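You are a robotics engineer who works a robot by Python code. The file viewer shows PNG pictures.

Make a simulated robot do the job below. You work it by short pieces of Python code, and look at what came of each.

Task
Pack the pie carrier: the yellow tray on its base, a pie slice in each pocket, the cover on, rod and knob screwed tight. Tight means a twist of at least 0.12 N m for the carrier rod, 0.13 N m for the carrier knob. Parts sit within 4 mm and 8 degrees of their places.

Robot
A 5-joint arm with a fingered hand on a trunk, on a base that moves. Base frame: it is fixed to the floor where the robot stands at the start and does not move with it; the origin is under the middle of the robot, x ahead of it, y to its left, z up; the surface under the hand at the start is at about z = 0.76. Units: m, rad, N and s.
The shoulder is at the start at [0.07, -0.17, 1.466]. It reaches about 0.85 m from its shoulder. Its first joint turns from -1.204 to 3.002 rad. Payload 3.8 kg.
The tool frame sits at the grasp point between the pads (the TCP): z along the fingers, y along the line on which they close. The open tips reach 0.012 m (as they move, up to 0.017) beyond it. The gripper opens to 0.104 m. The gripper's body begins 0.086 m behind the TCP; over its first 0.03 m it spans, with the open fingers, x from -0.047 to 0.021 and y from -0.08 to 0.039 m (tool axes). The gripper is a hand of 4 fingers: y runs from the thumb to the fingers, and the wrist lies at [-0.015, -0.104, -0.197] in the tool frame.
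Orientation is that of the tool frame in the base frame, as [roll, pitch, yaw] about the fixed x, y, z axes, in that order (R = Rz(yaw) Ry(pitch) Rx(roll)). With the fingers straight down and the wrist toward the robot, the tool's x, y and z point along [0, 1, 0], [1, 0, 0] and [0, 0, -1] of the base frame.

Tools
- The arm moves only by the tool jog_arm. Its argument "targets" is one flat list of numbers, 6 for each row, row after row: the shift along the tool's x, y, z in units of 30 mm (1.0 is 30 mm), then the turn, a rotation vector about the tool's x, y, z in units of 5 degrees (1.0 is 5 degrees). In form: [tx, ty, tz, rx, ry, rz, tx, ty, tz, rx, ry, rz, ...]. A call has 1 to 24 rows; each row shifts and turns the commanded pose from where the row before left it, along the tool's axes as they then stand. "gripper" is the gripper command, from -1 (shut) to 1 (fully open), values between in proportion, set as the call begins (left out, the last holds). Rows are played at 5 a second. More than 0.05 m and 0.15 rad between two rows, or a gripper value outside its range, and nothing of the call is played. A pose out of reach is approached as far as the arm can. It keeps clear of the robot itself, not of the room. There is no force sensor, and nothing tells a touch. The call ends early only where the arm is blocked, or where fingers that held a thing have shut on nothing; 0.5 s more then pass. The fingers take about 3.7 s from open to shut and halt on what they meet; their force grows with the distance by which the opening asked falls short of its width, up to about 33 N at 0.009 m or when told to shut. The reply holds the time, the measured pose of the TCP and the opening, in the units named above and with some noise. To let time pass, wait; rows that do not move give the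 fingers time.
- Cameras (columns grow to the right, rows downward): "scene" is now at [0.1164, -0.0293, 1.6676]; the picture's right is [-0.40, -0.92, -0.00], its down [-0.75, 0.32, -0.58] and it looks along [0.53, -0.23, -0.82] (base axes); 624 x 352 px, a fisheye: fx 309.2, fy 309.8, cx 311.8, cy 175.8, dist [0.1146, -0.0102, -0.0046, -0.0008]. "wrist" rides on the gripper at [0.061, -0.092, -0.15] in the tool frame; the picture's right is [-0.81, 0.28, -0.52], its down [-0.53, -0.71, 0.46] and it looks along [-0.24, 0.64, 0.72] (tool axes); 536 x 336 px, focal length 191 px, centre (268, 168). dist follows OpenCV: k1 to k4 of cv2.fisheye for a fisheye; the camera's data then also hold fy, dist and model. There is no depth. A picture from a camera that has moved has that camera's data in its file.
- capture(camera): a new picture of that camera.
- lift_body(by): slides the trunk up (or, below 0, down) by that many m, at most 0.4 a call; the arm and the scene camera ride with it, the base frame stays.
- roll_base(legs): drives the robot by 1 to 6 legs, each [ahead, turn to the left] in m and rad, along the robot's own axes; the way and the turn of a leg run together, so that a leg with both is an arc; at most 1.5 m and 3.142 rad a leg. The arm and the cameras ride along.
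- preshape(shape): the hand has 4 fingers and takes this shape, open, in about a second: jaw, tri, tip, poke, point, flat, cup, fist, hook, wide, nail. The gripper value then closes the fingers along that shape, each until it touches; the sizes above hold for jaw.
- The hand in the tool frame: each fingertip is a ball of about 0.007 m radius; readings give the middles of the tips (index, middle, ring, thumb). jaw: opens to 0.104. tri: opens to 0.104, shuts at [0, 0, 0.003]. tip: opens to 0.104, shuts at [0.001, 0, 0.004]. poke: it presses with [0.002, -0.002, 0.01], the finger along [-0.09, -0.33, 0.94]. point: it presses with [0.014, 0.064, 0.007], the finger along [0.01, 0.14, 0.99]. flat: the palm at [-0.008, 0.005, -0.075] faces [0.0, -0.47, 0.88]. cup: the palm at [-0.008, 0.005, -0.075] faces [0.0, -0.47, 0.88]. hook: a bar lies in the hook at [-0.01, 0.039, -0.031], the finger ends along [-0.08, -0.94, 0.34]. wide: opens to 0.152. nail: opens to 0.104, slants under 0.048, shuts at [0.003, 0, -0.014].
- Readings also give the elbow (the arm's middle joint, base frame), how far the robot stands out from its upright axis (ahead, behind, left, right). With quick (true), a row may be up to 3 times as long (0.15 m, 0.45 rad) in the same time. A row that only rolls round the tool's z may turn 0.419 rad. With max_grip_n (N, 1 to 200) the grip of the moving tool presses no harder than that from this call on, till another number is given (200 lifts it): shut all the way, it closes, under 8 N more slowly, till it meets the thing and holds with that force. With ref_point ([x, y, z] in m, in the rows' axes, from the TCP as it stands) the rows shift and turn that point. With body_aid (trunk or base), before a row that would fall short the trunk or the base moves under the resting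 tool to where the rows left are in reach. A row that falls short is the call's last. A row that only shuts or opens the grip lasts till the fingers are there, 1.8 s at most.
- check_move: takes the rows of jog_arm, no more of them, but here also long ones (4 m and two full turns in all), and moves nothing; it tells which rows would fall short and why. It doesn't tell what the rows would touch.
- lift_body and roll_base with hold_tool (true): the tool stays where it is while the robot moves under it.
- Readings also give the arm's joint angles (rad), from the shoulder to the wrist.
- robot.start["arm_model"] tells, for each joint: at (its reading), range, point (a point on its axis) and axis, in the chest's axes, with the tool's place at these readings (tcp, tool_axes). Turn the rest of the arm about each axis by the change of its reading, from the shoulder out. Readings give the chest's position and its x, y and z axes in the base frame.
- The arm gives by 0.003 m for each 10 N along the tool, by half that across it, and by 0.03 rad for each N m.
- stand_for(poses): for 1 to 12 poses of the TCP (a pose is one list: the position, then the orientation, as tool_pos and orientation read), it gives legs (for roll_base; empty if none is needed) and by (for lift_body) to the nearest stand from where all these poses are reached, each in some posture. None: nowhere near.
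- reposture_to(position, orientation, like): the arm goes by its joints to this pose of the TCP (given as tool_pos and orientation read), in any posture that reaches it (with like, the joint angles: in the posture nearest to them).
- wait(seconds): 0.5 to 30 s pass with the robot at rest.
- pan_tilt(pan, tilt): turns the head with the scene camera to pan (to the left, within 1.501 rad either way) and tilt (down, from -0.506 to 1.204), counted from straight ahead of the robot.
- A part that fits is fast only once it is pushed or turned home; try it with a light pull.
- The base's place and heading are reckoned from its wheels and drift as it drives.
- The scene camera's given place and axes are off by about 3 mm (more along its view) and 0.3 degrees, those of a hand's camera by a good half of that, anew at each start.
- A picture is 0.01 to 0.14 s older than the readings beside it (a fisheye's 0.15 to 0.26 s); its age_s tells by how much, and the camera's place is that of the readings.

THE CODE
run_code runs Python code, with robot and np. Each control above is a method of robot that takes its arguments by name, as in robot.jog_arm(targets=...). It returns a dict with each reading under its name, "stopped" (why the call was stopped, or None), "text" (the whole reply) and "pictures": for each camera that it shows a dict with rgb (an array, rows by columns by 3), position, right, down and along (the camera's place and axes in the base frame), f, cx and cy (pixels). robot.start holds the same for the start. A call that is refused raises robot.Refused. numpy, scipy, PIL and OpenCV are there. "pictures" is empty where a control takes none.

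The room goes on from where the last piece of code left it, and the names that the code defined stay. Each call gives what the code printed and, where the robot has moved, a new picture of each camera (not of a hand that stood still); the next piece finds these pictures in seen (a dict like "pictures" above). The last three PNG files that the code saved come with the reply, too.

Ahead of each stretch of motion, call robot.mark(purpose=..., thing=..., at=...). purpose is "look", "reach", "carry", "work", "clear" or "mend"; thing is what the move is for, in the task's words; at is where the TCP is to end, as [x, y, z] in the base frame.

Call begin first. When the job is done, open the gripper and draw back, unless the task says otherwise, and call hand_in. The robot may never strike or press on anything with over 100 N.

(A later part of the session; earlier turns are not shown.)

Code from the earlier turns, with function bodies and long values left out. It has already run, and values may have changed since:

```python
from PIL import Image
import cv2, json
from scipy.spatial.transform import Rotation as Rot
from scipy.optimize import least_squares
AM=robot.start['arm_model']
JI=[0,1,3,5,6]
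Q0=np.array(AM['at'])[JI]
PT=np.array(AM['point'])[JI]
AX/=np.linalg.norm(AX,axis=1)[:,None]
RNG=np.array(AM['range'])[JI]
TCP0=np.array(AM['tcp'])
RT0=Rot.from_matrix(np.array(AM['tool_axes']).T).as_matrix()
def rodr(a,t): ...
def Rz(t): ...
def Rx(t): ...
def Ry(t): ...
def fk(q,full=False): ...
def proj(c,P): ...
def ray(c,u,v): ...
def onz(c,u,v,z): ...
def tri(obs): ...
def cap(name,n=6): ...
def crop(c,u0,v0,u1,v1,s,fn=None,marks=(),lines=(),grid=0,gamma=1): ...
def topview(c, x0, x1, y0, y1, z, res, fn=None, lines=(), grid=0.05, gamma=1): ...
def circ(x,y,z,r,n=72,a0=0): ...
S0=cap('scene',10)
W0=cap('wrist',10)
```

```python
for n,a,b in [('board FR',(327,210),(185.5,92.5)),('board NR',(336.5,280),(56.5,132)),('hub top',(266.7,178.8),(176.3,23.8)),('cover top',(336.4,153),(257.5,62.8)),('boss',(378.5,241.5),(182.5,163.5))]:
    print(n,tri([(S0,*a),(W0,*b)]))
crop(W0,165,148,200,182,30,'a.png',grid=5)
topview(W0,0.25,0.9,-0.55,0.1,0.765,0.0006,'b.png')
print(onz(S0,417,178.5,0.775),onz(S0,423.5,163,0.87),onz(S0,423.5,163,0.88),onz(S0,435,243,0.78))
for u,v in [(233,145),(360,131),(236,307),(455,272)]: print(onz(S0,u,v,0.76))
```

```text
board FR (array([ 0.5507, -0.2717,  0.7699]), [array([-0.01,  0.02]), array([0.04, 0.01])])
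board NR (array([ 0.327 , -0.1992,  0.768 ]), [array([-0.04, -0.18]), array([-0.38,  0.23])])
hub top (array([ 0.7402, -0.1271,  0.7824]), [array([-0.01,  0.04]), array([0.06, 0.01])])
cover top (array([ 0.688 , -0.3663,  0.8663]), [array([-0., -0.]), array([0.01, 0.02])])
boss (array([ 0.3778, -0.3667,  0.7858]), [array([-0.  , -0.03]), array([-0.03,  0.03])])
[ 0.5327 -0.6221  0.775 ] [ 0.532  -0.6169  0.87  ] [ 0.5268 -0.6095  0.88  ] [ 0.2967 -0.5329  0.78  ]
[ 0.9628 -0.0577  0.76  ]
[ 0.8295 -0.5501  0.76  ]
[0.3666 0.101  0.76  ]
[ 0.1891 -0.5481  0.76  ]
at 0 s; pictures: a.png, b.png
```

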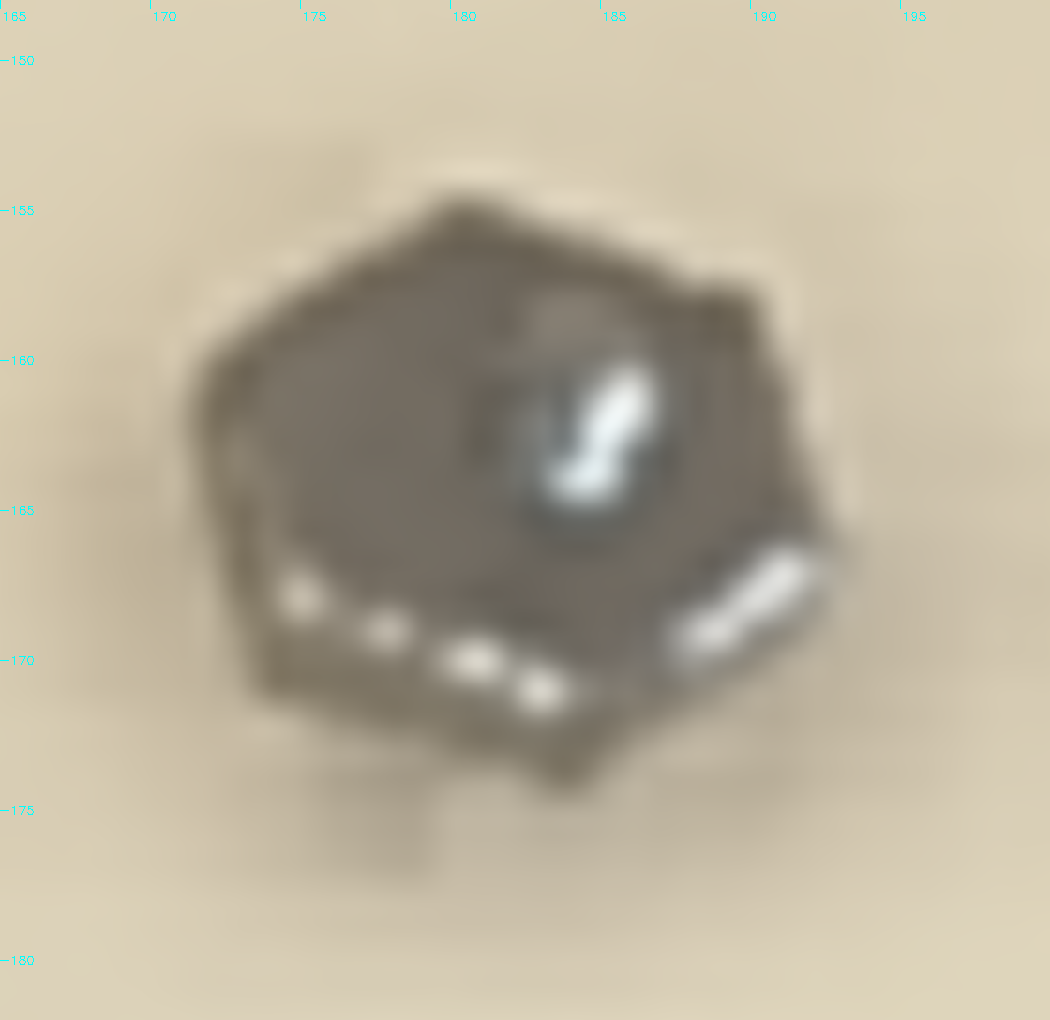

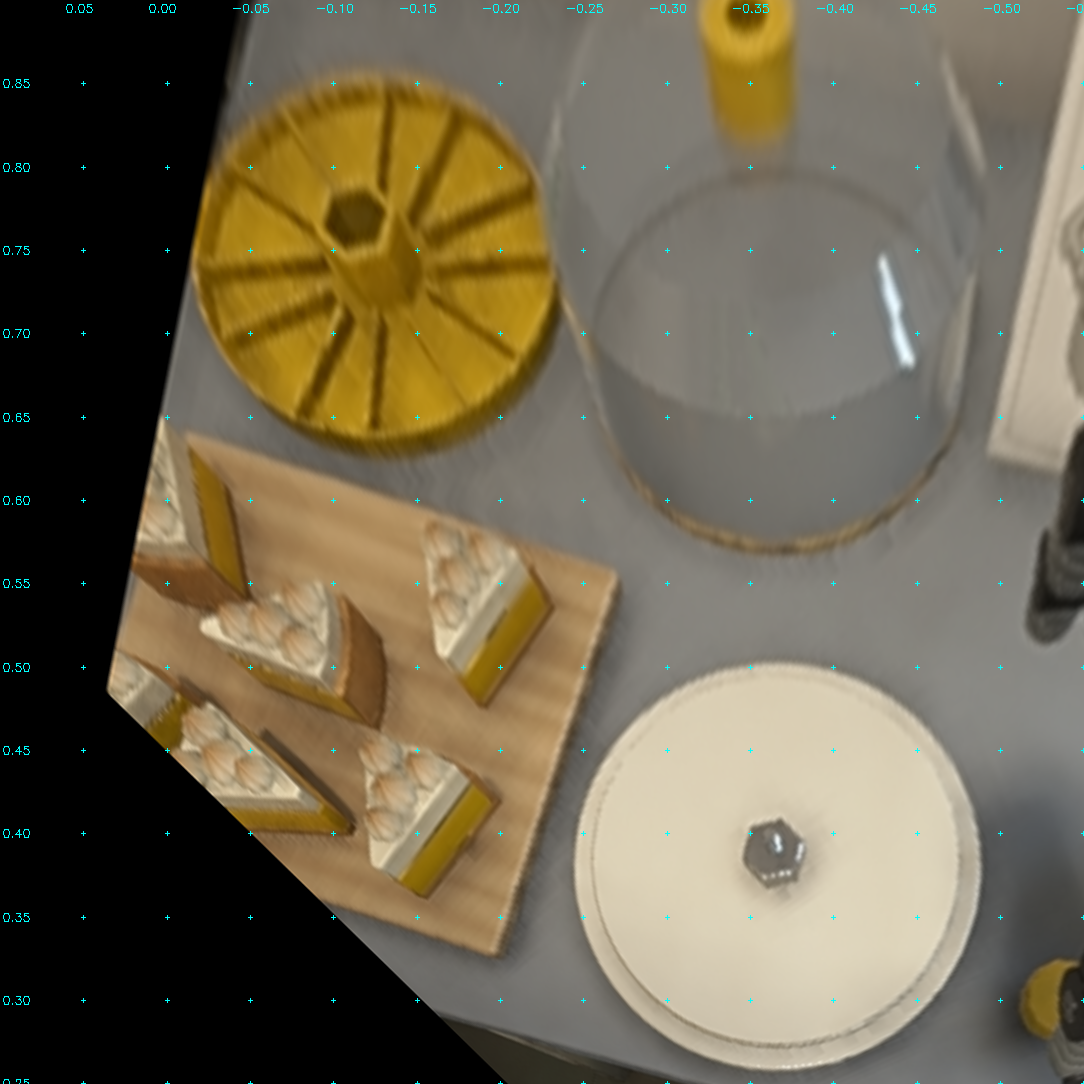

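```python
RD=np.array([[0,1,0],[1,0,0],[0,0,-1.]]).T
def Rtool(psi,tx=0,ty=0):
    # psi: heading of the tool's y; tx,ty: leans about the tool's x and y (deg)
    return Rz(np.radians(psi))@RD@Rx(np.radians(tx))@Ry(np.radians(ty))
# geometry of the arm
p,R,ps,axs=fk(np.zeros(5),True);print(p,R,ps,axs,sep='\n')
def closest(p1,a1,p2,a2):
    t=np.linalg.lstsq(np.stack([a1,-a2],1),p2-p1,rcond=None)[0];return p1+t[0]*a1,p2+t[1]*a2
print(closest(ps[0],axs[0],ps[1],axs[1]));print(closest(ps[3],axs[3],ps[4],axs[4]))
```

```text
[ 0.0347 -0.1544 -0.8434]
[[-0.0001  0.7985 -0.602 ]
 [ 1.     -0.0002 -0.0003]
 [-0.0003 -0.602  -0.7985]]
[[ 0.07   -0.1     0.0001]
 [ 0.07   -0.1691  0.0001]
 [ 0.0996 -0.1693 -0.3395]
 [ 0.07   -0.1693 -0.623 ]
 [ 0.07   -0.1693 -0.678 ]]
[[ 0.     -1.      0.0003]
 [-1.     -0.      0.0001]
 [ 0.     -1.      0.0003]
 [ 0.     -1.      0.0003]
 [-0.0001 -0.0003 -1.    ]]
(array([ 0.07  , -0.1691,  0.0001]), array([ 0.07  , -0.1691,  0.0001]))
(array([ 0.07  , -0.1693, -0.623 ]), array([ 0.07  , -0.1693, -0.623 ]))
at 0 s; pictures: none, as the robot has not moved
```

```python
p_,R_,ps_,axs_=fk(np.zeros(5),True)
SH=ps_[1].copy();EL=ps_[2]-SH;FA=ps_[3]-ps_[2]
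WT=R_.T@(ps_[3]-p_);HT=R_.T@axs_[4];RZ0=R_.copy()
L1=np.hypot(EL[0],EL[2]);L2=np.hypot(FA[0],FA[2]);A1=np.arctan2(EL[0],-EL[2]);A2=np.arctan2(FA[0],-FA[2])
print(WT,HT,L1,L2,A1,A2)
def ik(p,R,br=0):
    """pose in chest frame -> q, out-of-plane error (rad)"""
    w=p+R@WT-SH;d2=w@w
    c=(d2-L1*L1-L2*L2)/(2*L1*L2)
    if abs(c)>1: return None,np.nan
    q4=np.arccos(c)+A1-A2
    wx=L1*np.sin(A1)+L2*np.sin(A2+q4);wz=L1*np.cos(A1)+L2*np.cos(A2+q4)
    s=-w[1]/wz
    if abs(s)>1: return None,np.nan
    q2=np.arcsin(s)
    if br: q2=np.pi-q2
    q1=np.arctan2(w[0],-w[2])-np.arctan2(wx,wz*np.cos(q2))
    Rf=Ry(-q1)@Rx(-q2)@Ry(-q4)
    h=Rf.T@(R@HT)
    q6=np.arctan2(h[0],-h[2])
    M=(Rf@Ry(-q6)).T@R@RZ0.T
    q7=-np.arctan2(M[1,0]-M[0,1],M[0,0]+M[1,1])
    return np.array([q1,q2,q4,q6,q7]),np.arcsin(h[1])
def inlim(q,m=0.03): return q is not None and np.all(q>RNG[:,0]+m) and np.all(q<RNG[:,1]-m)
print(ik(TCP0,RT0))
def tochest(p,R,st):
    x,y,th,z=st;Rb=Rz(th);return Rb.T@(np.asarray(p)-[x,y,z]),Rb.T@R
def trunks(p,R,base=(0,0,0),br=0):
    zs=np.arange(0.75,1.4876,0.0125);out=[]
    f=lambda z: ik(*tochest(p,R,(*base,z)),br)
    es=[f(z)[1] for z in zs]
    for i in range(len(zs)-1):
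        if es[i]*es[i+1]<=0:
            a,b,ea=zs[i],zs[i+1],es[i]
            for _ in range(12):
                m=(a+b)/2;em=f(m)[1]
                if em*ea>0:a=m
                else:b=m
            q=f(m)[0]
            if inlim(q): out.append((m,q))
    return out
PL={'base':(0.378,-0.367,0.80),'tray':(0.74,-0.127,0.78),'cover':(0.688,-0.366,0.86),'rod':(0.533,-0.62,0.85),'knob':(0.297,-0.533,0.78),'A':(0.56,-0.035,0.79),'B':(0.49,-0.11,0.79),'C':(0.52,-0.2,0.79),'D':(0.455,0,0.79),'E':(0.42,-0.075,0.79),'F':(0.41,-0.175,0.79)}
psis=list(range(-90,181,15))
print('      ',' '.join('%5d'%a for a in psis))
for n,p in PL.items():
  for br in (0,1):
    row=[]
    for a in psis:
        t=trunks(p,Rtool(a),br=br);row.append('%5.2f'%t[-1][0] if t else '    -')
    if br==0 or any('.' in r for r in row): print('%5s%d'%(n,br),' '.join(row))
```

```text
[-0.015  -0.1045 -0.1972] [0.     0.6019 0.7986] 0.34090108940959724 0.2850783828514354 0.08685127639363219 -0.10403209157007476
(array([-0.9256,  1.2807,  1.6975, -0.1268,  1.2805]), np.float64(-0.0005903947185399533))
         -90   -75   -60   -45   -30   -15     0    15    30    45    60    75    90   105   120   135   150   165   180
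 base0     -     -  1.21  1.28  1.40     -     -     -     -     -     -     -     -     -     -     -     -     -     -
 base1     -     -     -     -     -  1.19  1.20     -     -  1.20  1.19  1.18  1.18     -     -     -     -     -     -
 tray0     -     -     -     -     -     -     -     -     -     -     -     -     -     -     -     -     -     -     -
cover0     -     -     -     -  1.25  0.79     -     -     -     -     -     -     -     -     -     -     -     -     -
  rod0     -  1.30  0.88  0.81  0.78     -     -     -     -     -     -     -     -     -     -     -     -     -     -
  rod1     -     -     -     -     -  1.13  1.07     -     -     -     -     -     -     -     -     -     -     -     -
 knob0  1.37  1.38  1.41     -     -  1.28     -     -     -     -     -     -     -     -     -     -     -     -     -
 knob1     -     -     -     -     -     -     -     -     -     -  1.20     -     -     -     -     -     -     -     -
    A0     -     -     -     -     -     -     -  1.44     -     -     -     -     -     -     -     -     -     -     -
    B0     -     -     -     -     -     -     -     -     -     -     -     -     -     -     -     -     -     -     -
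    C0     -     -     -     -     -     -     -     -     -     -     -     -     -     -     -     -     -     -     -
    D0     -     -     -     -     -     -     -     -  1.27     -     -     -     -     -     -     -     -     -     -
    E0     -     -     -     -     -     -     -  1.27     -     -     -     -     -     -     -     -     -     -     -
    F0     -     -     -     -     -     -     -     -     -     -     -     -     -     -     -     -     -     -     -
    F1     -     -     -     -     -     -     -     -     -  0.95     -     -     -     -     -     -     -     -     -
at 0 s; pictures: none, as the robot has not moved
```

```python
psis=list(range(-170,121,10))
def table(p,heads,base=(0,0),tx=0,ty=0,brs=(0,)):
    print(p,'tx',tx,'ty',ty);print('      ',' '.join('%4d'%a for a in psis))
    for br in brs:
      for hd in heads:
        row=[]
        for a in psis:
            t=[x for x in trunks(p,Rtool(a,tx,ty),(*base,np.radians(hd)),br) if x[0]>1.0];row.append('%4.2f'%t[-1][0] if t else '   -')
        print('%4d %d'%(hd,br),' '.join(row))
table((0.378,-0.367,0.80),range(-30,61,10))
table((0.49,-0.11,0.79),range(-30,91,10))
def rows_between(p0,R0,p1,R1,n=1):
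    out=[];rv=Rot.from_matrix(R0.T@R1).as_rotvec();Rc=R0
    for i in range(n):
        out+=list(Rc.T@(p1-p0)/n/0.03)+list(np.degrees(rv)/n/5);Rc=Rc@Rot.from_rotvec(rv/n).as_matrix()
    return out
for d in (0.01,0.02,0.03,0.04,0.05,0.06,-0.01,-0.02,-0.03):
    r=robot.check_move(targets=[0,0,d/0.03,0,0,0]);print(d,r['text'][:130])
p0=np.array(robot.start['tool_pos'])
for a in range(10,-60,-5):
    print(a,[round(float(ik(*tochest(p0,Rtool(a),(0,0,0,z)))[1]),4) for z in(1.405,1.425,1.445,1.465,1.487)],robot.check_move(targets=[0,0,0,0,0,-a/5])['text'][:120])
```

```text
(0.378, -0.367, 0.8) tx 0 ty 0
       -170 -160 -150 -140 -130 -120 -110 -100  -90  -80  -70  -60  -50  -40  -30  -20  -10    0   10   20   30   40   50   60   70   80   90  100  110  120
 -30 0    -    -    -    -    -    -    -    -    -    -    -    -    -    -    -    -    -    -    -    -    -    -    -    -    -    -    -    -    -    -
 -20 0    -    -    -    -    -    -    -    -    -    -    -    -    -    - 1.33    -    -    -    -    -    -    -    -    -    -    -    -    -    -    -
 -10 0    -    -    -    -    -    -    -    -    -    -    -    - 1.12 1.24 1.40    -    -    -    -    -    -    -    -    -    -    -    -    -    -    -
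   0 0 1.44    -    -    -    -    -    -    -    -    -    - 1.21 1.25 1.31 1.40    -    -    -    -    -    -    -    -    -    -    -    -    -    -    -
  10 0    -    - 1.47 1.42 1.36    -    - 1.27 1.27 1.27 1.28 1.29 1.31 1.32 1.36 1.25 1.27 1.28 1.28    - 1.28    -    -    -    -    -    -    -    -    -
  20 0    -    -    -    -    - 1.48 1.44 1.41 1.39 1.37 1.35 1.34 1.33    -    -    - 1.46 1.39 1.36 1.35 1.34 1.32    -    -    -    -    -    -    -    -
  30 0    -    -    -    -    -    -    -    - 1.47 1.44 1.40 1.37 1.32    -    -    -    -    - 1.45 1.42 1.39 1.37 1.35 1.33    -    -    -    -    -    -
  40 0    -    -    -    -    -    -    -    -    -    - 1.44 1.38    -    -    -    -    -    -    - 1.48 1.45 1.41 1.39 1.36    -    -    -    -    -    -
  50 0    -    -    -    -    -    -    -    -    -    - 1.47    -    -    -    -    -    -    -    -    -    - 1.45 1.42 1.39    -    -    -    -    -    -
  60 0    -    -    -    -    -    -    -    -    -    -    -    -    -    -    -    -    -    -    -    -    -    -    - 1.40 1.37    -    -    -    -    -
(0.49, -0.11, 0.79) tx 0 ty 0
       -170 -160 -150 -140 -130 -120 -110 -100  -90  -80  -70  -60  -50  -40  -30  -20  -10    0   10   20   30   40   50   60   70   80   90  100  110  120
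 -30 0    -    -    -    -    -    -    -    -    -    -    -    -    -    -    -    -    -    -    -    -    -    -    -    -    -    -    -    -    -    -
 -20 0    -    -    -    -    -    -    -    -    -    -    -    -    -    -    -    -    -    - 1.42    -    -    -    -    -    -    -    -    -    -    -
 -10 0    -    -    -    -    -    -    -    -    -    -    -    -    -    -    -    -    -    - 1.35 1.15    -    -    -    -    -    -    -    -    -    -
   0 0    -    -    -    -    -    -    -    -    -    -    -    -    -    -    -    -    -    - 1.16    -    -    -    -    -    -    -    -    -    -    -
  10 0    -    -    -    -    -    -    -    -    -    -    -    -    -    -    -    -    - 1.12    -    -    -    -    -    -    -    -    -    -    -    -
  20 0    -    -    -    -    -    -    -    -    -    -    -    -    -    -    -    - 1.16 1.30    -    -    -    -    -    -    -    -    -    -    -    -
  30 0    -    -    - 1.44    -    -    -    -    -    -    -    -    -    -    - 1.20 1.25 1.33    -    -    -    -    -    -    -    -    -    -    -    -
  40 0    -    -    -    -    - 1.46 1.39    -    -    -    -    - 1.22 1.23 1.25 1.26 1.28 1.30 1.38 1.25 1.26 1.27 1.27 1.26    -    -    -    -    -    -
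  50 0    -    -    -    -    -    -    -    - 1.45 1.40 1.37 1.34 1.33 1.31 1.30 1.29 1.26    -    -    - 1.39 1.36 1.34 1.33 1.31 1.30    -    -    -    -
  60 0    -    -    -    -    -    -    -    -    -    - 1.47 1.43 1.40 1.37 1.34 1.29    -    -    -    -    - 1.46 1.42 1.39 1.36 1.35 1.33    -    -    -
  70 0    -    -    -    -    -    -    -    -    -    -    -    - 1.46 1.41 1.35    -    -    -    -    -    -    -    - 1.45 1.41 1.39 1.36    -    -    -
  80 0    -    -    -    -    -    -    -    -    -    -    -    -    - 1.44    -    -    -    -    -    -    -    -    -    - 1.46 1.42 1.39    -    -    -
  90 0    -    -    -    -    -    -    -    -    -    -    -    -    - 1.47    -    -    -    -    -    -    -    -    -    -    -    - 1.41 1.38    -    -
0.01 would fall short: row 1 (row 1: the arm can't take that pose from this posture; short by 0.009 m and 0.0 rad; no clear posture rea
0.02 would fall short: row 1 (row 1: the arm can't take that pose from this posture; short by 0.019 m and 0.0 rad; no clear posture rea
0.03 would fall short: row 1 (row 1: the arm can't take that pose from this posture; short by 0.029 m and 0.0 rad; no clear posture rea
0.04 would fall short: row 1 (row 1: the arm can't take that pose from this posture; short by 0.039 m and 0.0 rad; no clear posture rea
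0.05 would fall short: row 1 (row 1: the arm can't take that pose from this posture; short by 0.049 m and 0.0 rad; the last pose is in 
0.06 would fall short: row 1 (row 1: the arm can't take that pose from this posture; short by 0.059 m and 0.0 rad; no clear posture rea
-0.01 would fall short: row 1 (row 1: the arm can't take that pose from this posture; short by 0.01 m and 0.0 rad; no clear posture reac
-0.02 would fall short: row 1 (row 1: the arm can't take that pose from this posture; short by 0.02 m and 0.0 rad; no clear posture reac
-0.03 would fall short: row 1 (row 1: the arm can't take that pose from this posture; short by 0.03 m and 0.0 rad; no clear posture reac
10 [nan, nan, nan, 0.065, 0.2011] would fall short: row 1 (row 1: the arm can't take that pose from this posture; short by 0.002 m and 0.087 rad; no clear
5 [nan, nan, nan, 0.0274, 0.1582] every row is in reach
fingertips at the last pose, as now bent (base frame): [[0.345, -0.463, 0.957], [0.347, -0.48, 0.9
0 [nan, nan, nan, 0.0009, 0.123] every row is in reach
fingertips at the last pose, as now bent (base frame): [[0.345, -0.468, 0.957], [0.346, -0.485, 0.
-5 [nan, nan, nan, -0.0152, 0.0951] every row is in reach
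fingertips at the last pose, as now bent (base frame): [[0.346, -0.473, 0.957], [0.345, -0.49, 0.9
-10 [nan, nan, nan, -0.0221, 0.074] every row is in reach
fingertips at the last pose, as now bent (base frame): [[0.346, -0.478, 0.957], [0.344, -0.495, 0.
-15 [nan, nan, nan, -0.0215, 0.0587] every row is in reach
fingertips at the last pose, as now bent (base frame): [[0.345, -0.483, 0.957], [0.342, -0.5, 0.95
-20 [nan, nan, -0.1618, -0.015, 0.0485] every row is in reach
fingertips at the last pose, as now bent (base frame): [[0.344, -0.488, 0.957], [0.339, -0.504, 0.
-25 [nan, nan, -0.1047, -0.0047, 0.0422] every row is in reach
fingertips at the last pose, as now bent (base frame): [[0.343, -0.493, 0.957], [0.336, -0.509, 0.
-30 [nan, nan, -0.0579, 0.0081, 0.0388] every row is in reach
fingertips at the last pose, as now bent (base frame): [[0.341, -0.498, 0.957], [0.333, -0.513, 0.
-35 [nan, nan, -0.0174, 0.0217, 0.0374] every row is in reach
fingertips at the last pose, as now bent (base frame): [[0.338, -0.502, 0.957], [0.33, -0.517, 0.9
-40 [nan, nan, 0.0179, 0.0352, 0.0371] would fall short: row 1 (row 1: the arm can't take that pose from this posture; short by 0.002 m and 0.14 rad; no clear 
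-45 [nan, 0.0147, 0.0483, 0.0477, 0.0372] would fall short: row 1 (row 1: the arm can't take that pose from this posture; short by 0.002 m and 0.209 rad; no clear
-50 [nan, 0.0743, 0.0738, 0.0585, 0.0372] would fall short: row 1 (row 1: the arm can't take that pose from this posture; short by 0.002 m and 0.279 rad; no clear
-55 [nan, 0.1162, 0.0945, 0.0673, 0.0368] would fall short: row 1 (row 1: the arm can't take that pose from this posture; short by 0.003 m and 0.349 rad; no clear
at 0 s; pictures: scene, wrist
```

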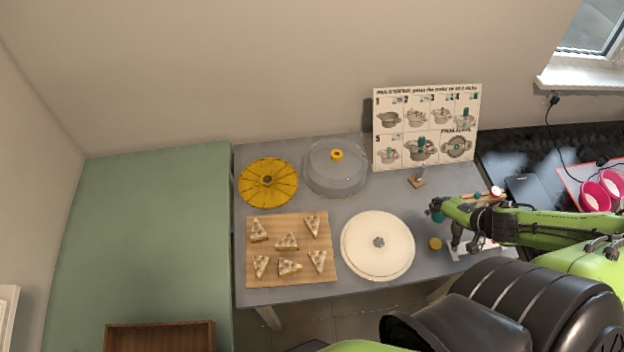

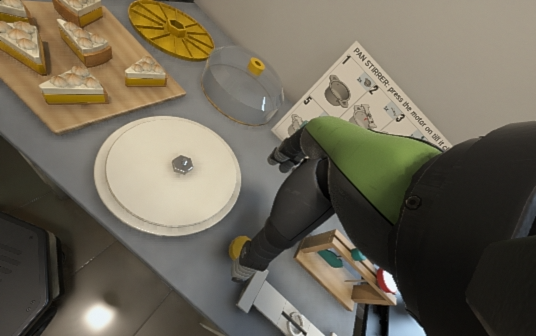

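```python
robot.mark(purpose='look',thing='room for the base beside the table',at=[0.287,-0.474,0.959])
r=robot.pan_tilt(pan=0.45,tilt=1.2)
print(r['text'])
S1=cap('scene',6)
crop(S1,0,0,624,352,2.5,'a.png',grid=50,gamma=0.7)
```

```text
time_s: 1.6
tool_pos: [0.2871, -0.4735, 0.9587]
orientation: [3.141, 0.0, 1.571]
width: 0.1036
shape: jaw
fingertips: [[0.0064, 0.0581, 0.0032], [-0.0109, 0.0582, 0.0036], [-0.0279, 0.0593, 0.0005], [0.0004, -0.0589, 0.0018]]
joint angles: [-0.925, 1.279, 0.0, 1.698, 0.0, -0.127, 1.279]
elbow: [0.0111, -0.4951, 1.3841]
trunk travel left (down, up): [-0.918, 0.022]
robot x, y, heading: [-0.0004, -0.0014, 0.001]
stands out: [0.364, 0.272, 0.309, 0.568]
chest position: [0.001, -0.0009, 1.4654]
chest axes: [[1.0, 0.0, 0.0], [0.0, 1.0, 0.0003], [0.0, -0.0003, 1.0]]
head pan, tilt: [0.45, 1.201]
at 2 s; pictures: scene, wrist, a.png
```

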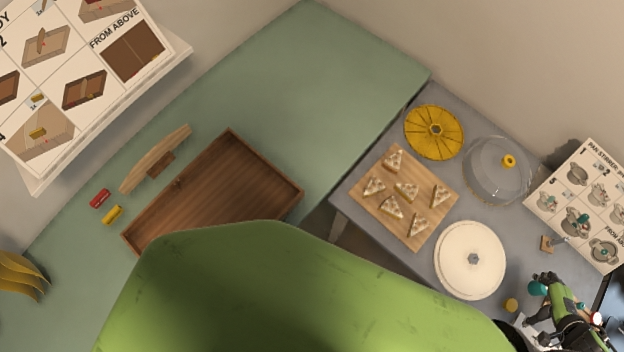

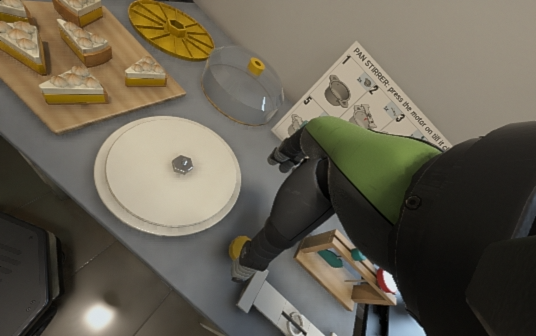

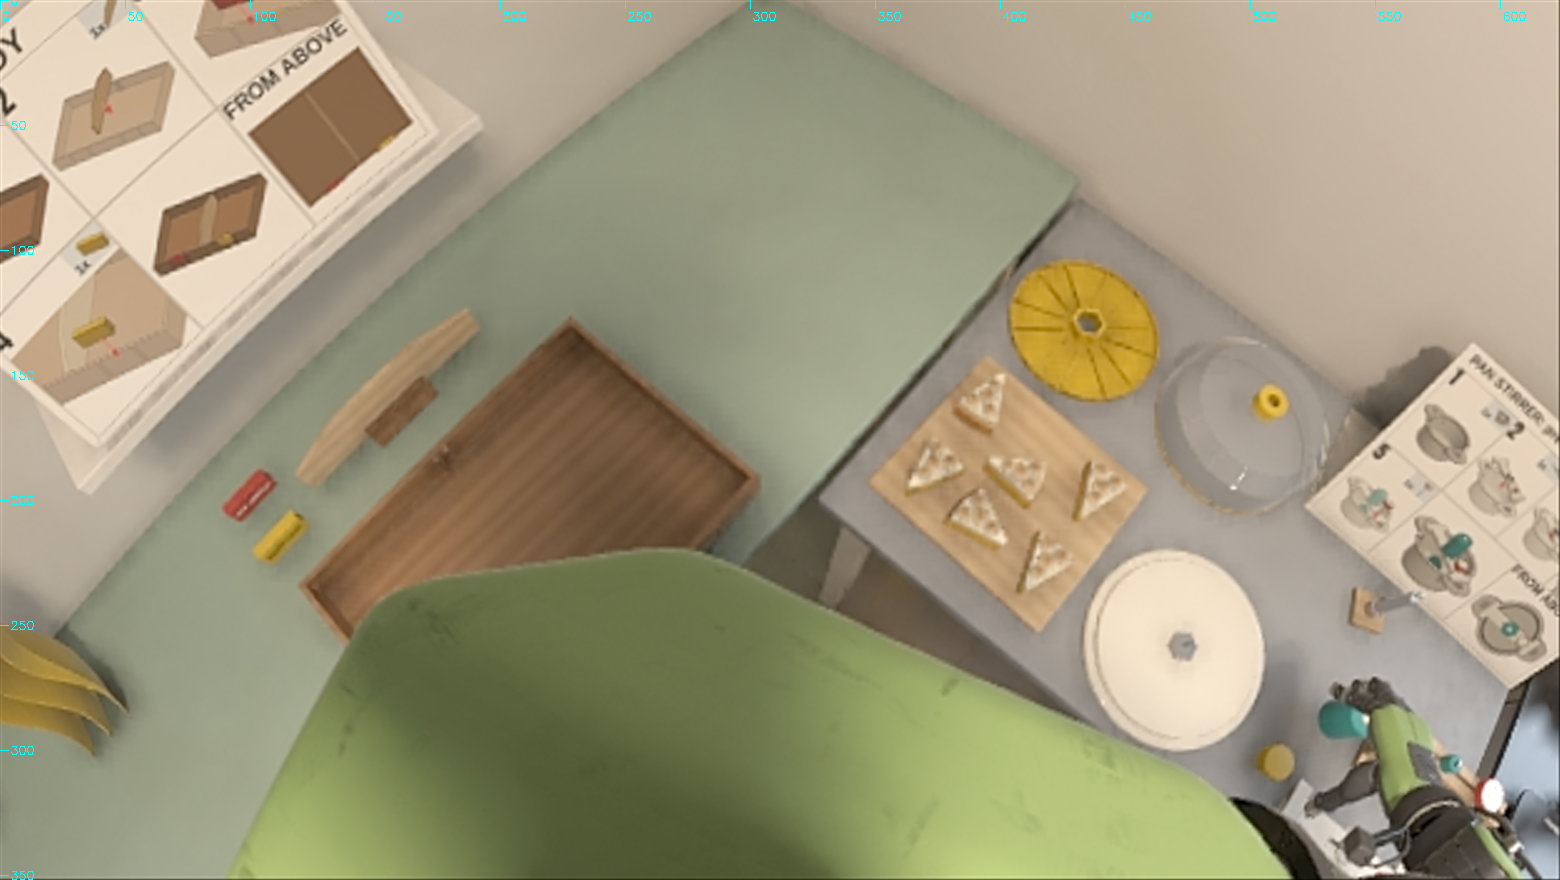

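```python
r=robot.pan_tilt(pan=1.5,tilt=1.2)
S2=cap('scene',6)
print(S2['position'],S1['position'])
crop(S2,0,0,624,352,2.5,'a.png',grid=50,gamma=0.7)
crop(W0,0,120,200,336,5,'b.png',grid=20,gamma=0.5)
```

```text
[0.0541 0.0551 1.6519] [0.1003 0.0238 1.6519]
at 3 s; pictures: scene, wrist, a.png, b.png
```

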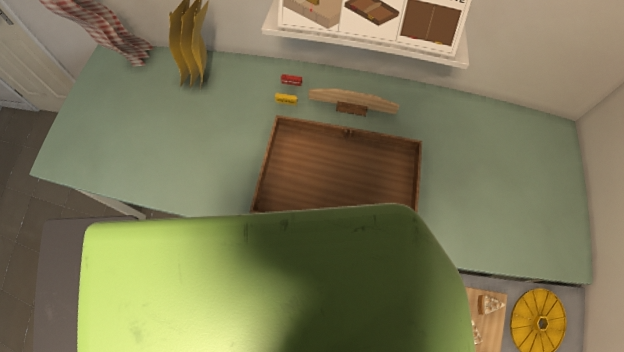

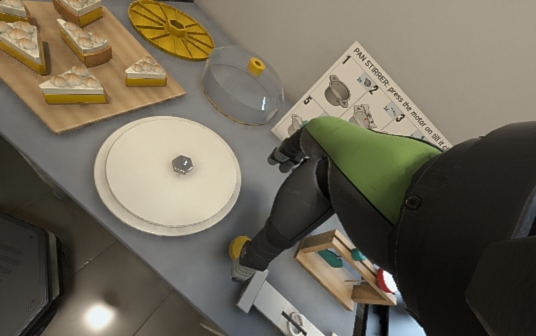

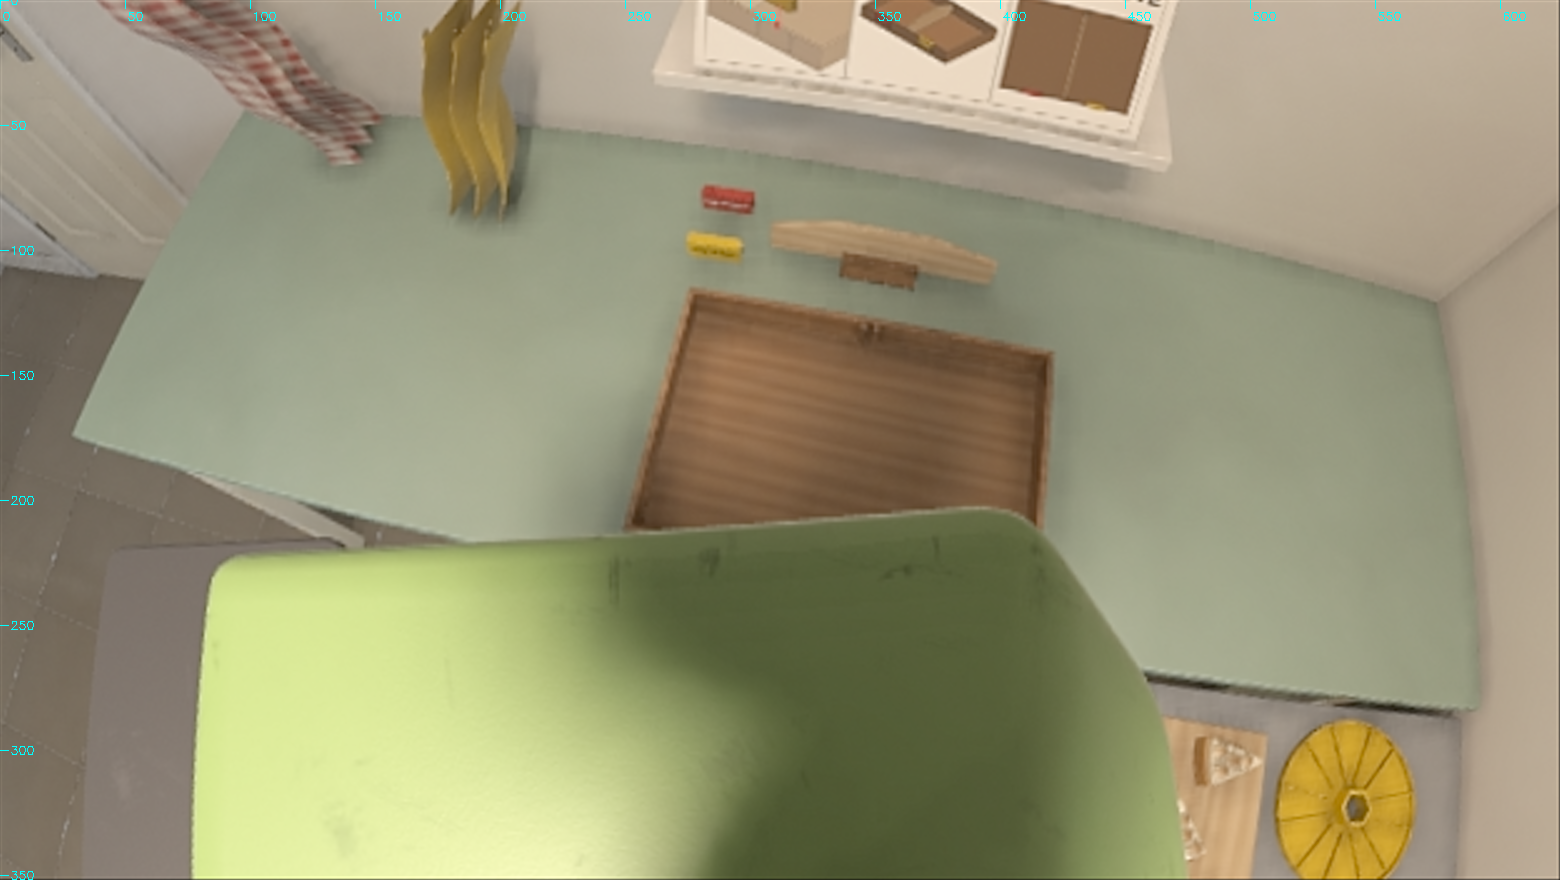

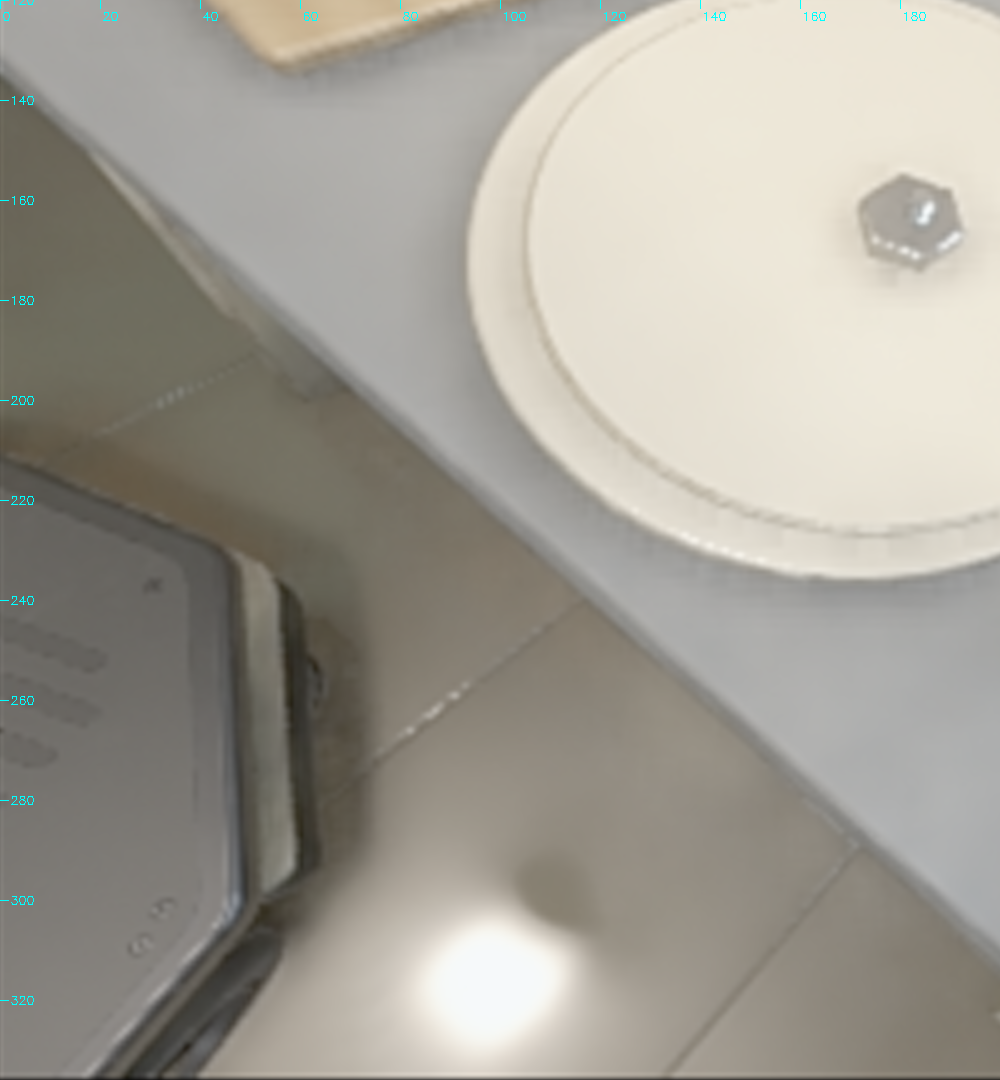

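```python
print('leg',onz(W0,62,200,0),onz(S0,274,330,0),onz(S0,281,329,0))
print('chassis',[onz(W0,u,v,0.12) for u,v in[(58,238),(63,292)]])
for u,v in[(47,103.7),(108.3,102.7)]: print('F bottom',onz(W0,u,v,0.769))
for u,v in[(126,86),(165.7,86)]: print('C bottom',onz(W0,u,v,0.769))
for u,v in[(61,35.5),(85.5,66.5),(111.5,58)]: print('B bottom',onz(W0,u,v,0.769))
for u,v in[(40,74.5),(46,74.7)]: print('E tip bottom',onz(W0,u,v,0.769))
P=onz(W0,108.3,102.7,0.769);P2=onz(W0,47,103.7,0.769);P3=onz(W0,85.5,66.5,0.769);P4=onz(W0,40,74.5,0.769)
crop(W0,0,0,180,115,8,'a.png',grid=10,marks=[Q+[0,0,h] for Q in(P,P2,P3,P4) for h in(0,0.01,0.02,0.03)])
crop(S1,530,225,580,262,24,'b.png',grid=5)
topview(S1,0.3,0.88,-0.3,0.08,0.769,0.0005,'c.png')
```

```text
leg [0.3788 0.0319 0.    ] [0.3899 0.0633 0.    ] [0.3812 0.0281 0.    ]
chassis [array([ 0.2472, -0.104 ,  0.12  ]), array([ 0.121 , -0.2344,  0.12  ])]
F bottom [ 0.3587 -0.1575  0.769 ]
F bottom [ 0.4176 -0.2023  0.769 ]
C bottom [ 0.4718 -0.1928  0.769 ]
C bottom [ 0.5329 -0.2348  0.769 ]
B bottom [ 0.4894 -0.0589  0.769 ]
B bottom [ 0.459  -0.1281  0.769 ]
B bottom [ 0.5126 -0.1323  0.769 ]
E tip bottom [ 0.3963 -0.1121  0.769 ]
E tip bottom [ 0.4016 -0.1159  0.769 ]
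at 3 s; pictures: a.png, b.png, c.png
```

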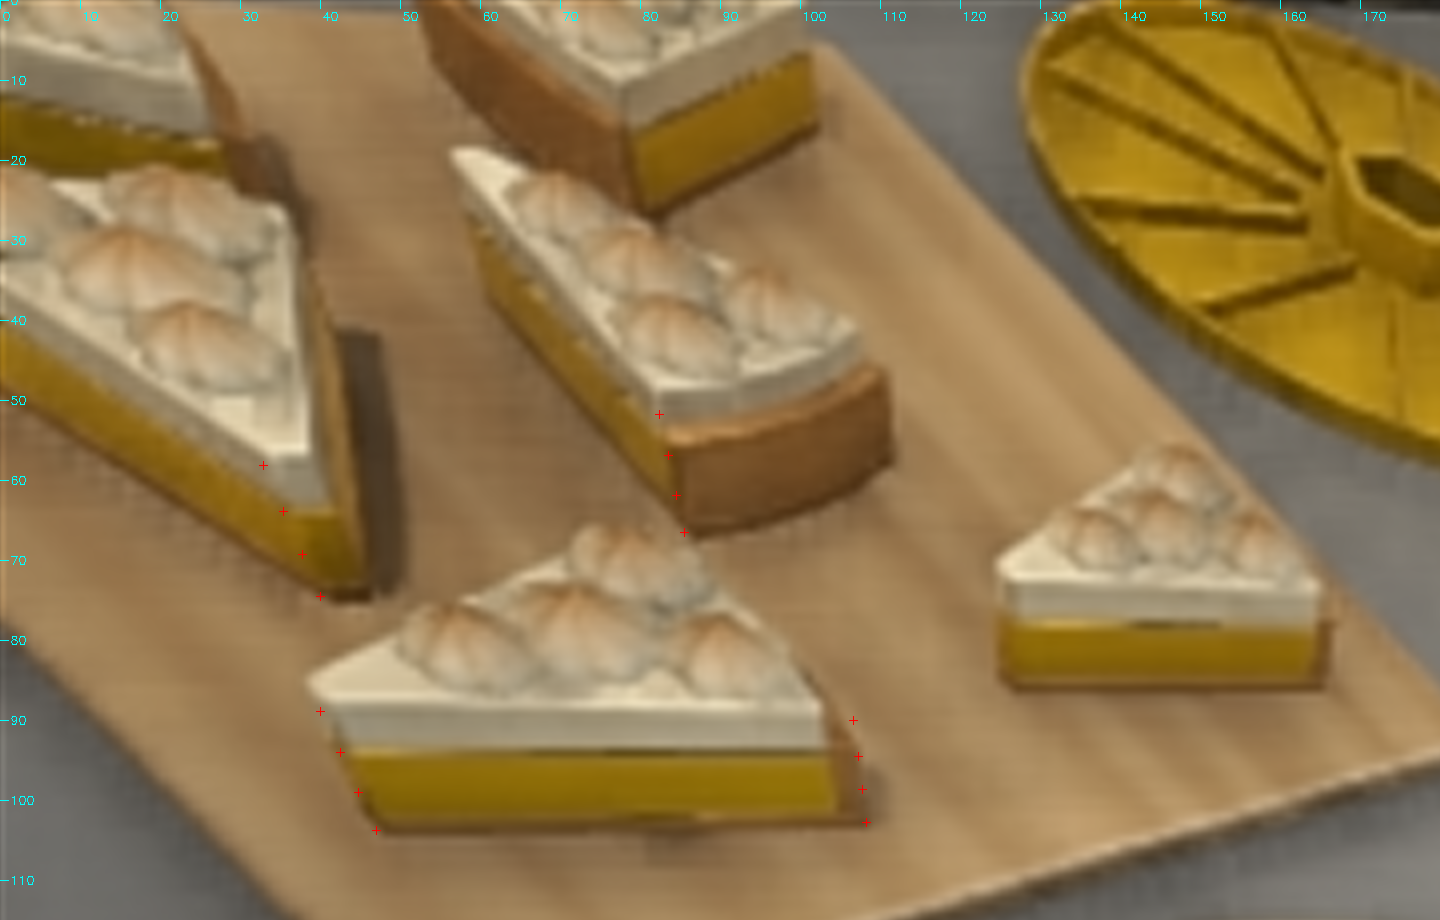

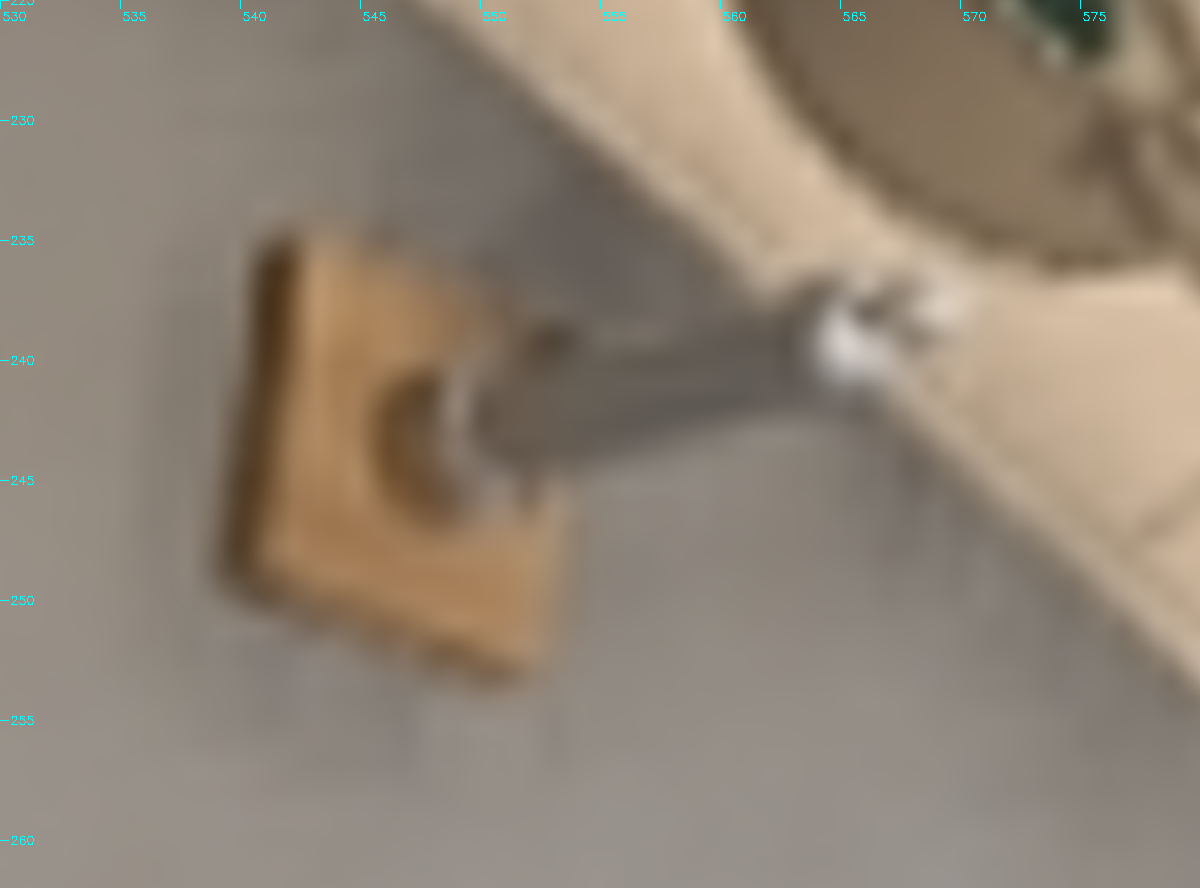

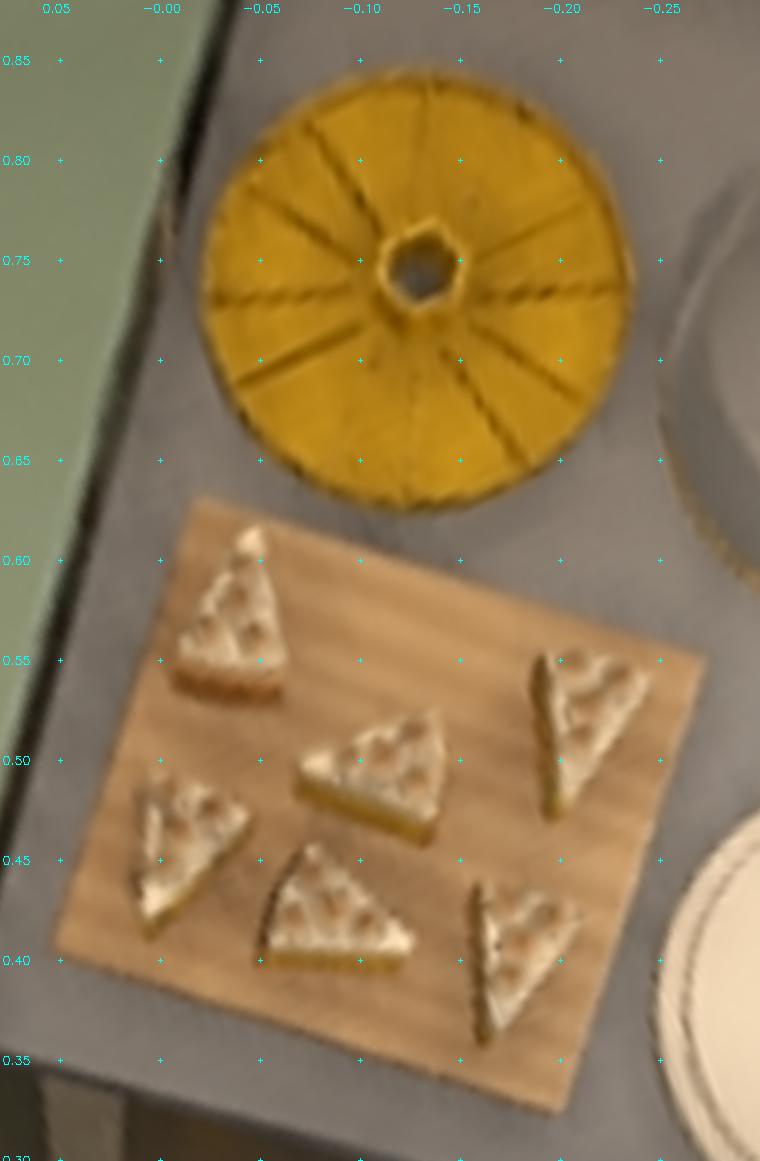

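```python
from scipy.ndimage import map_coordinates
def samp(c,uv):
    im=c['rgb'].astype(np.float32);sh=uv.shape[:-1];u=uv.reshape(-1,2)
    if '_sp' not in c:
        from scipy.ndimage import spline_filter
        c['_sp']=[spline_filter(im[...,k],3) for k in range(3)]
    return np.stack([map_coordinates(c['_sp'][k],[u[:,1],u[:,0]],order=3,prefilter=False,mode='nearest') for k in range(3)],-1).reshape(*sh,3)
def seg(a,b,n=10,m=0.1):
    a=np.array(a,float);b=np.array(b,float);t=np.linspace(m,1-m,n)[:,None];return a+(b-a)*t,np.tile((b-a)/np.linalg.norm(b-a),(n,1))
def arc(x,y,z,r,a0=0,a1=360,n=60):
    t=np.radians(a0+(a1-a0)*(np.arange(n)+.5)/n)
    return np.stack([x+r*np.cos(t),y+r*np.sin(t),np.full(n,z)],-1),np.stack([-np.sin(t),np.cos(t),0*t],-1)
def hexv(x,y,z,af,a):
    t=np.radians(a+60*np.arange(7));r=af/np.sqrt(3);return np.stack([x+r*np.cos(t),y+r*np.sin(t),np.full(7,z)],-1)
def efit(model,x0,free=None,wins=(3,2,1.5),ming=4,prior=None,verbose=True):
    """model(x)-> list of (cam,(P,T)) or (cam,(P,T),colour weights)"""
    x=np.array(x0,float);free=list(range(len(x))) if free is None else list(free)
    for w in wins:
        tg=[]
        for e in model(x):
            c,(P,T)=e[:2];uv=proj(c,P);t=proj(c,P+T*1e-4)-uv;t/=np.linalg.norm(t,axis=1)[:,None];n=np.stack([-t[:,1],t[:,0]],1)
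            s=np.arange(-w-.5,w+.51,0.1);I=samp(c,uv[:,None]+n[:,None]*s[None,:,None])
            D=I[:,10:]-I[:,:-10]
            g=np.linalg.norm(D,axis=2) if len(e)<3 else np.abs(D@np.array(e[2],float))
            k=g.argmax(1);off=s[5:-5][k];H,W=c['rgb'].shape[:2]
            ok=(g.max(1)>ming)&(k>0)&(k<g.shape[1]-1)&(uv[:,0]>2)&(uv[:,0]<W-3)&(uv[:,1]>2)&(uv[:,1]<H-3)
            if 'mask' in c: ok&=~c['mask'][np.clip(np.round(uv[:,1]).astype(int),0,H-1),np.clip(np.round(uv[:,0]).astype(int),0,W-1)]
            tg.append((uv+n*off[:,None],n,ok))
        def res(z):
            y=x.copy();y[free]=z
            r=[(((proj(e[0],e[1][0])-u)*n).sum(1))[ok] for e,(u,n,ok) in zip(model(y),tg)]
            if prior: r.append(np.atleast_1d(prior(y)))
            return np.concatenate(r)
        o=least_squares(res,x[free],loss='soft_l1',f_scale=0.25,x_scale='jac');x[free]=o.x
    if verbose: print('fit',np.round(x,4),'n',len(o.fun),'med|r| %.2f'%np.median(np.abs(o.fun)))
    return x
for cs in([W0],[S0],[S1]):
    efit(lambda x:[(c,arc(*x,n=120)) for c in cs],[0.378,-0.367,0.768,0.12],[0,1,3])
efit(lambda x:[(c,arc(*x,n=120)) for c in (W0,S0,S1)],[0.378,-0.367,0.768,0.12])
YW=(0.5,0.3,-0.8)
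for cs in([W0],[S0],[S1]):
    def m(x):
        o=[]
        for c in cs:
            a=np.degrees(np.arctan2(x[1]-c['position'][1],x[0]-c['position'][0]))
            o+=[(c,arc(x[0],x[1],x[2]+x[4],x[3],a-80,a+80),YW),(c,arc(x[0],x[1],x[2],x[3],a+100,a+260),YW)]
        return o
    efit(m,[0.738,-0.127,0.76,0.107,0.009],[0,1,3])
L=[hexv(0.7402,-0.1271,0.7824,0.042,-14),hexv(0.7402,-0.1271,0.7824,0.034,-14),circ(0.7402,-0.1271,0.769,0.107)]
a=crop(W0,160,12,195,45,20,lines=L);b=crop(S1,418,113,453,146,20,lines=L)
Image.fromarray(np.hstack([a,b])).save('a.png')
L=[hexv(0.3778,-0.3667,0.7858,0.031,-12),hexv(0.3778,-0.3667,0.776,0.031,-12)]
a=crop(W0,165,148,200,181,20,lines=L);b=crop(S1,456,242,491,275,20,lines=L)
Image.fromarray(np.hstack([a,b])).save('b.png')
```

```text
fit [ 0.3786 -0.3668  0.768   0.1208] n 120 med|r| 0.10
fit [ 0.3783 -0.3671  0.768   0.12  ] n 120 med|r| 0.11
fit [ 0.3762 -0.3692  0.768   0.1201] n 120 med|r| 0.10
fit [ 0.3768 -0.3671  0.771   0.1196] n 360 med|r| 0.20
fit [ 0.7426 -0.1237  0.76    0.1041  0.009 ] n 88 med|r| 0.33
fit [ 0.7411 -0.1281  0.76    0.106   0.009 ] n 120 med|r| 0.10
fit [ 0.7378 -0.129   0.76    0.106   0.009 ] n 120 med|r| 0.20
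at 3 s; pictures: a.png, b.png
```

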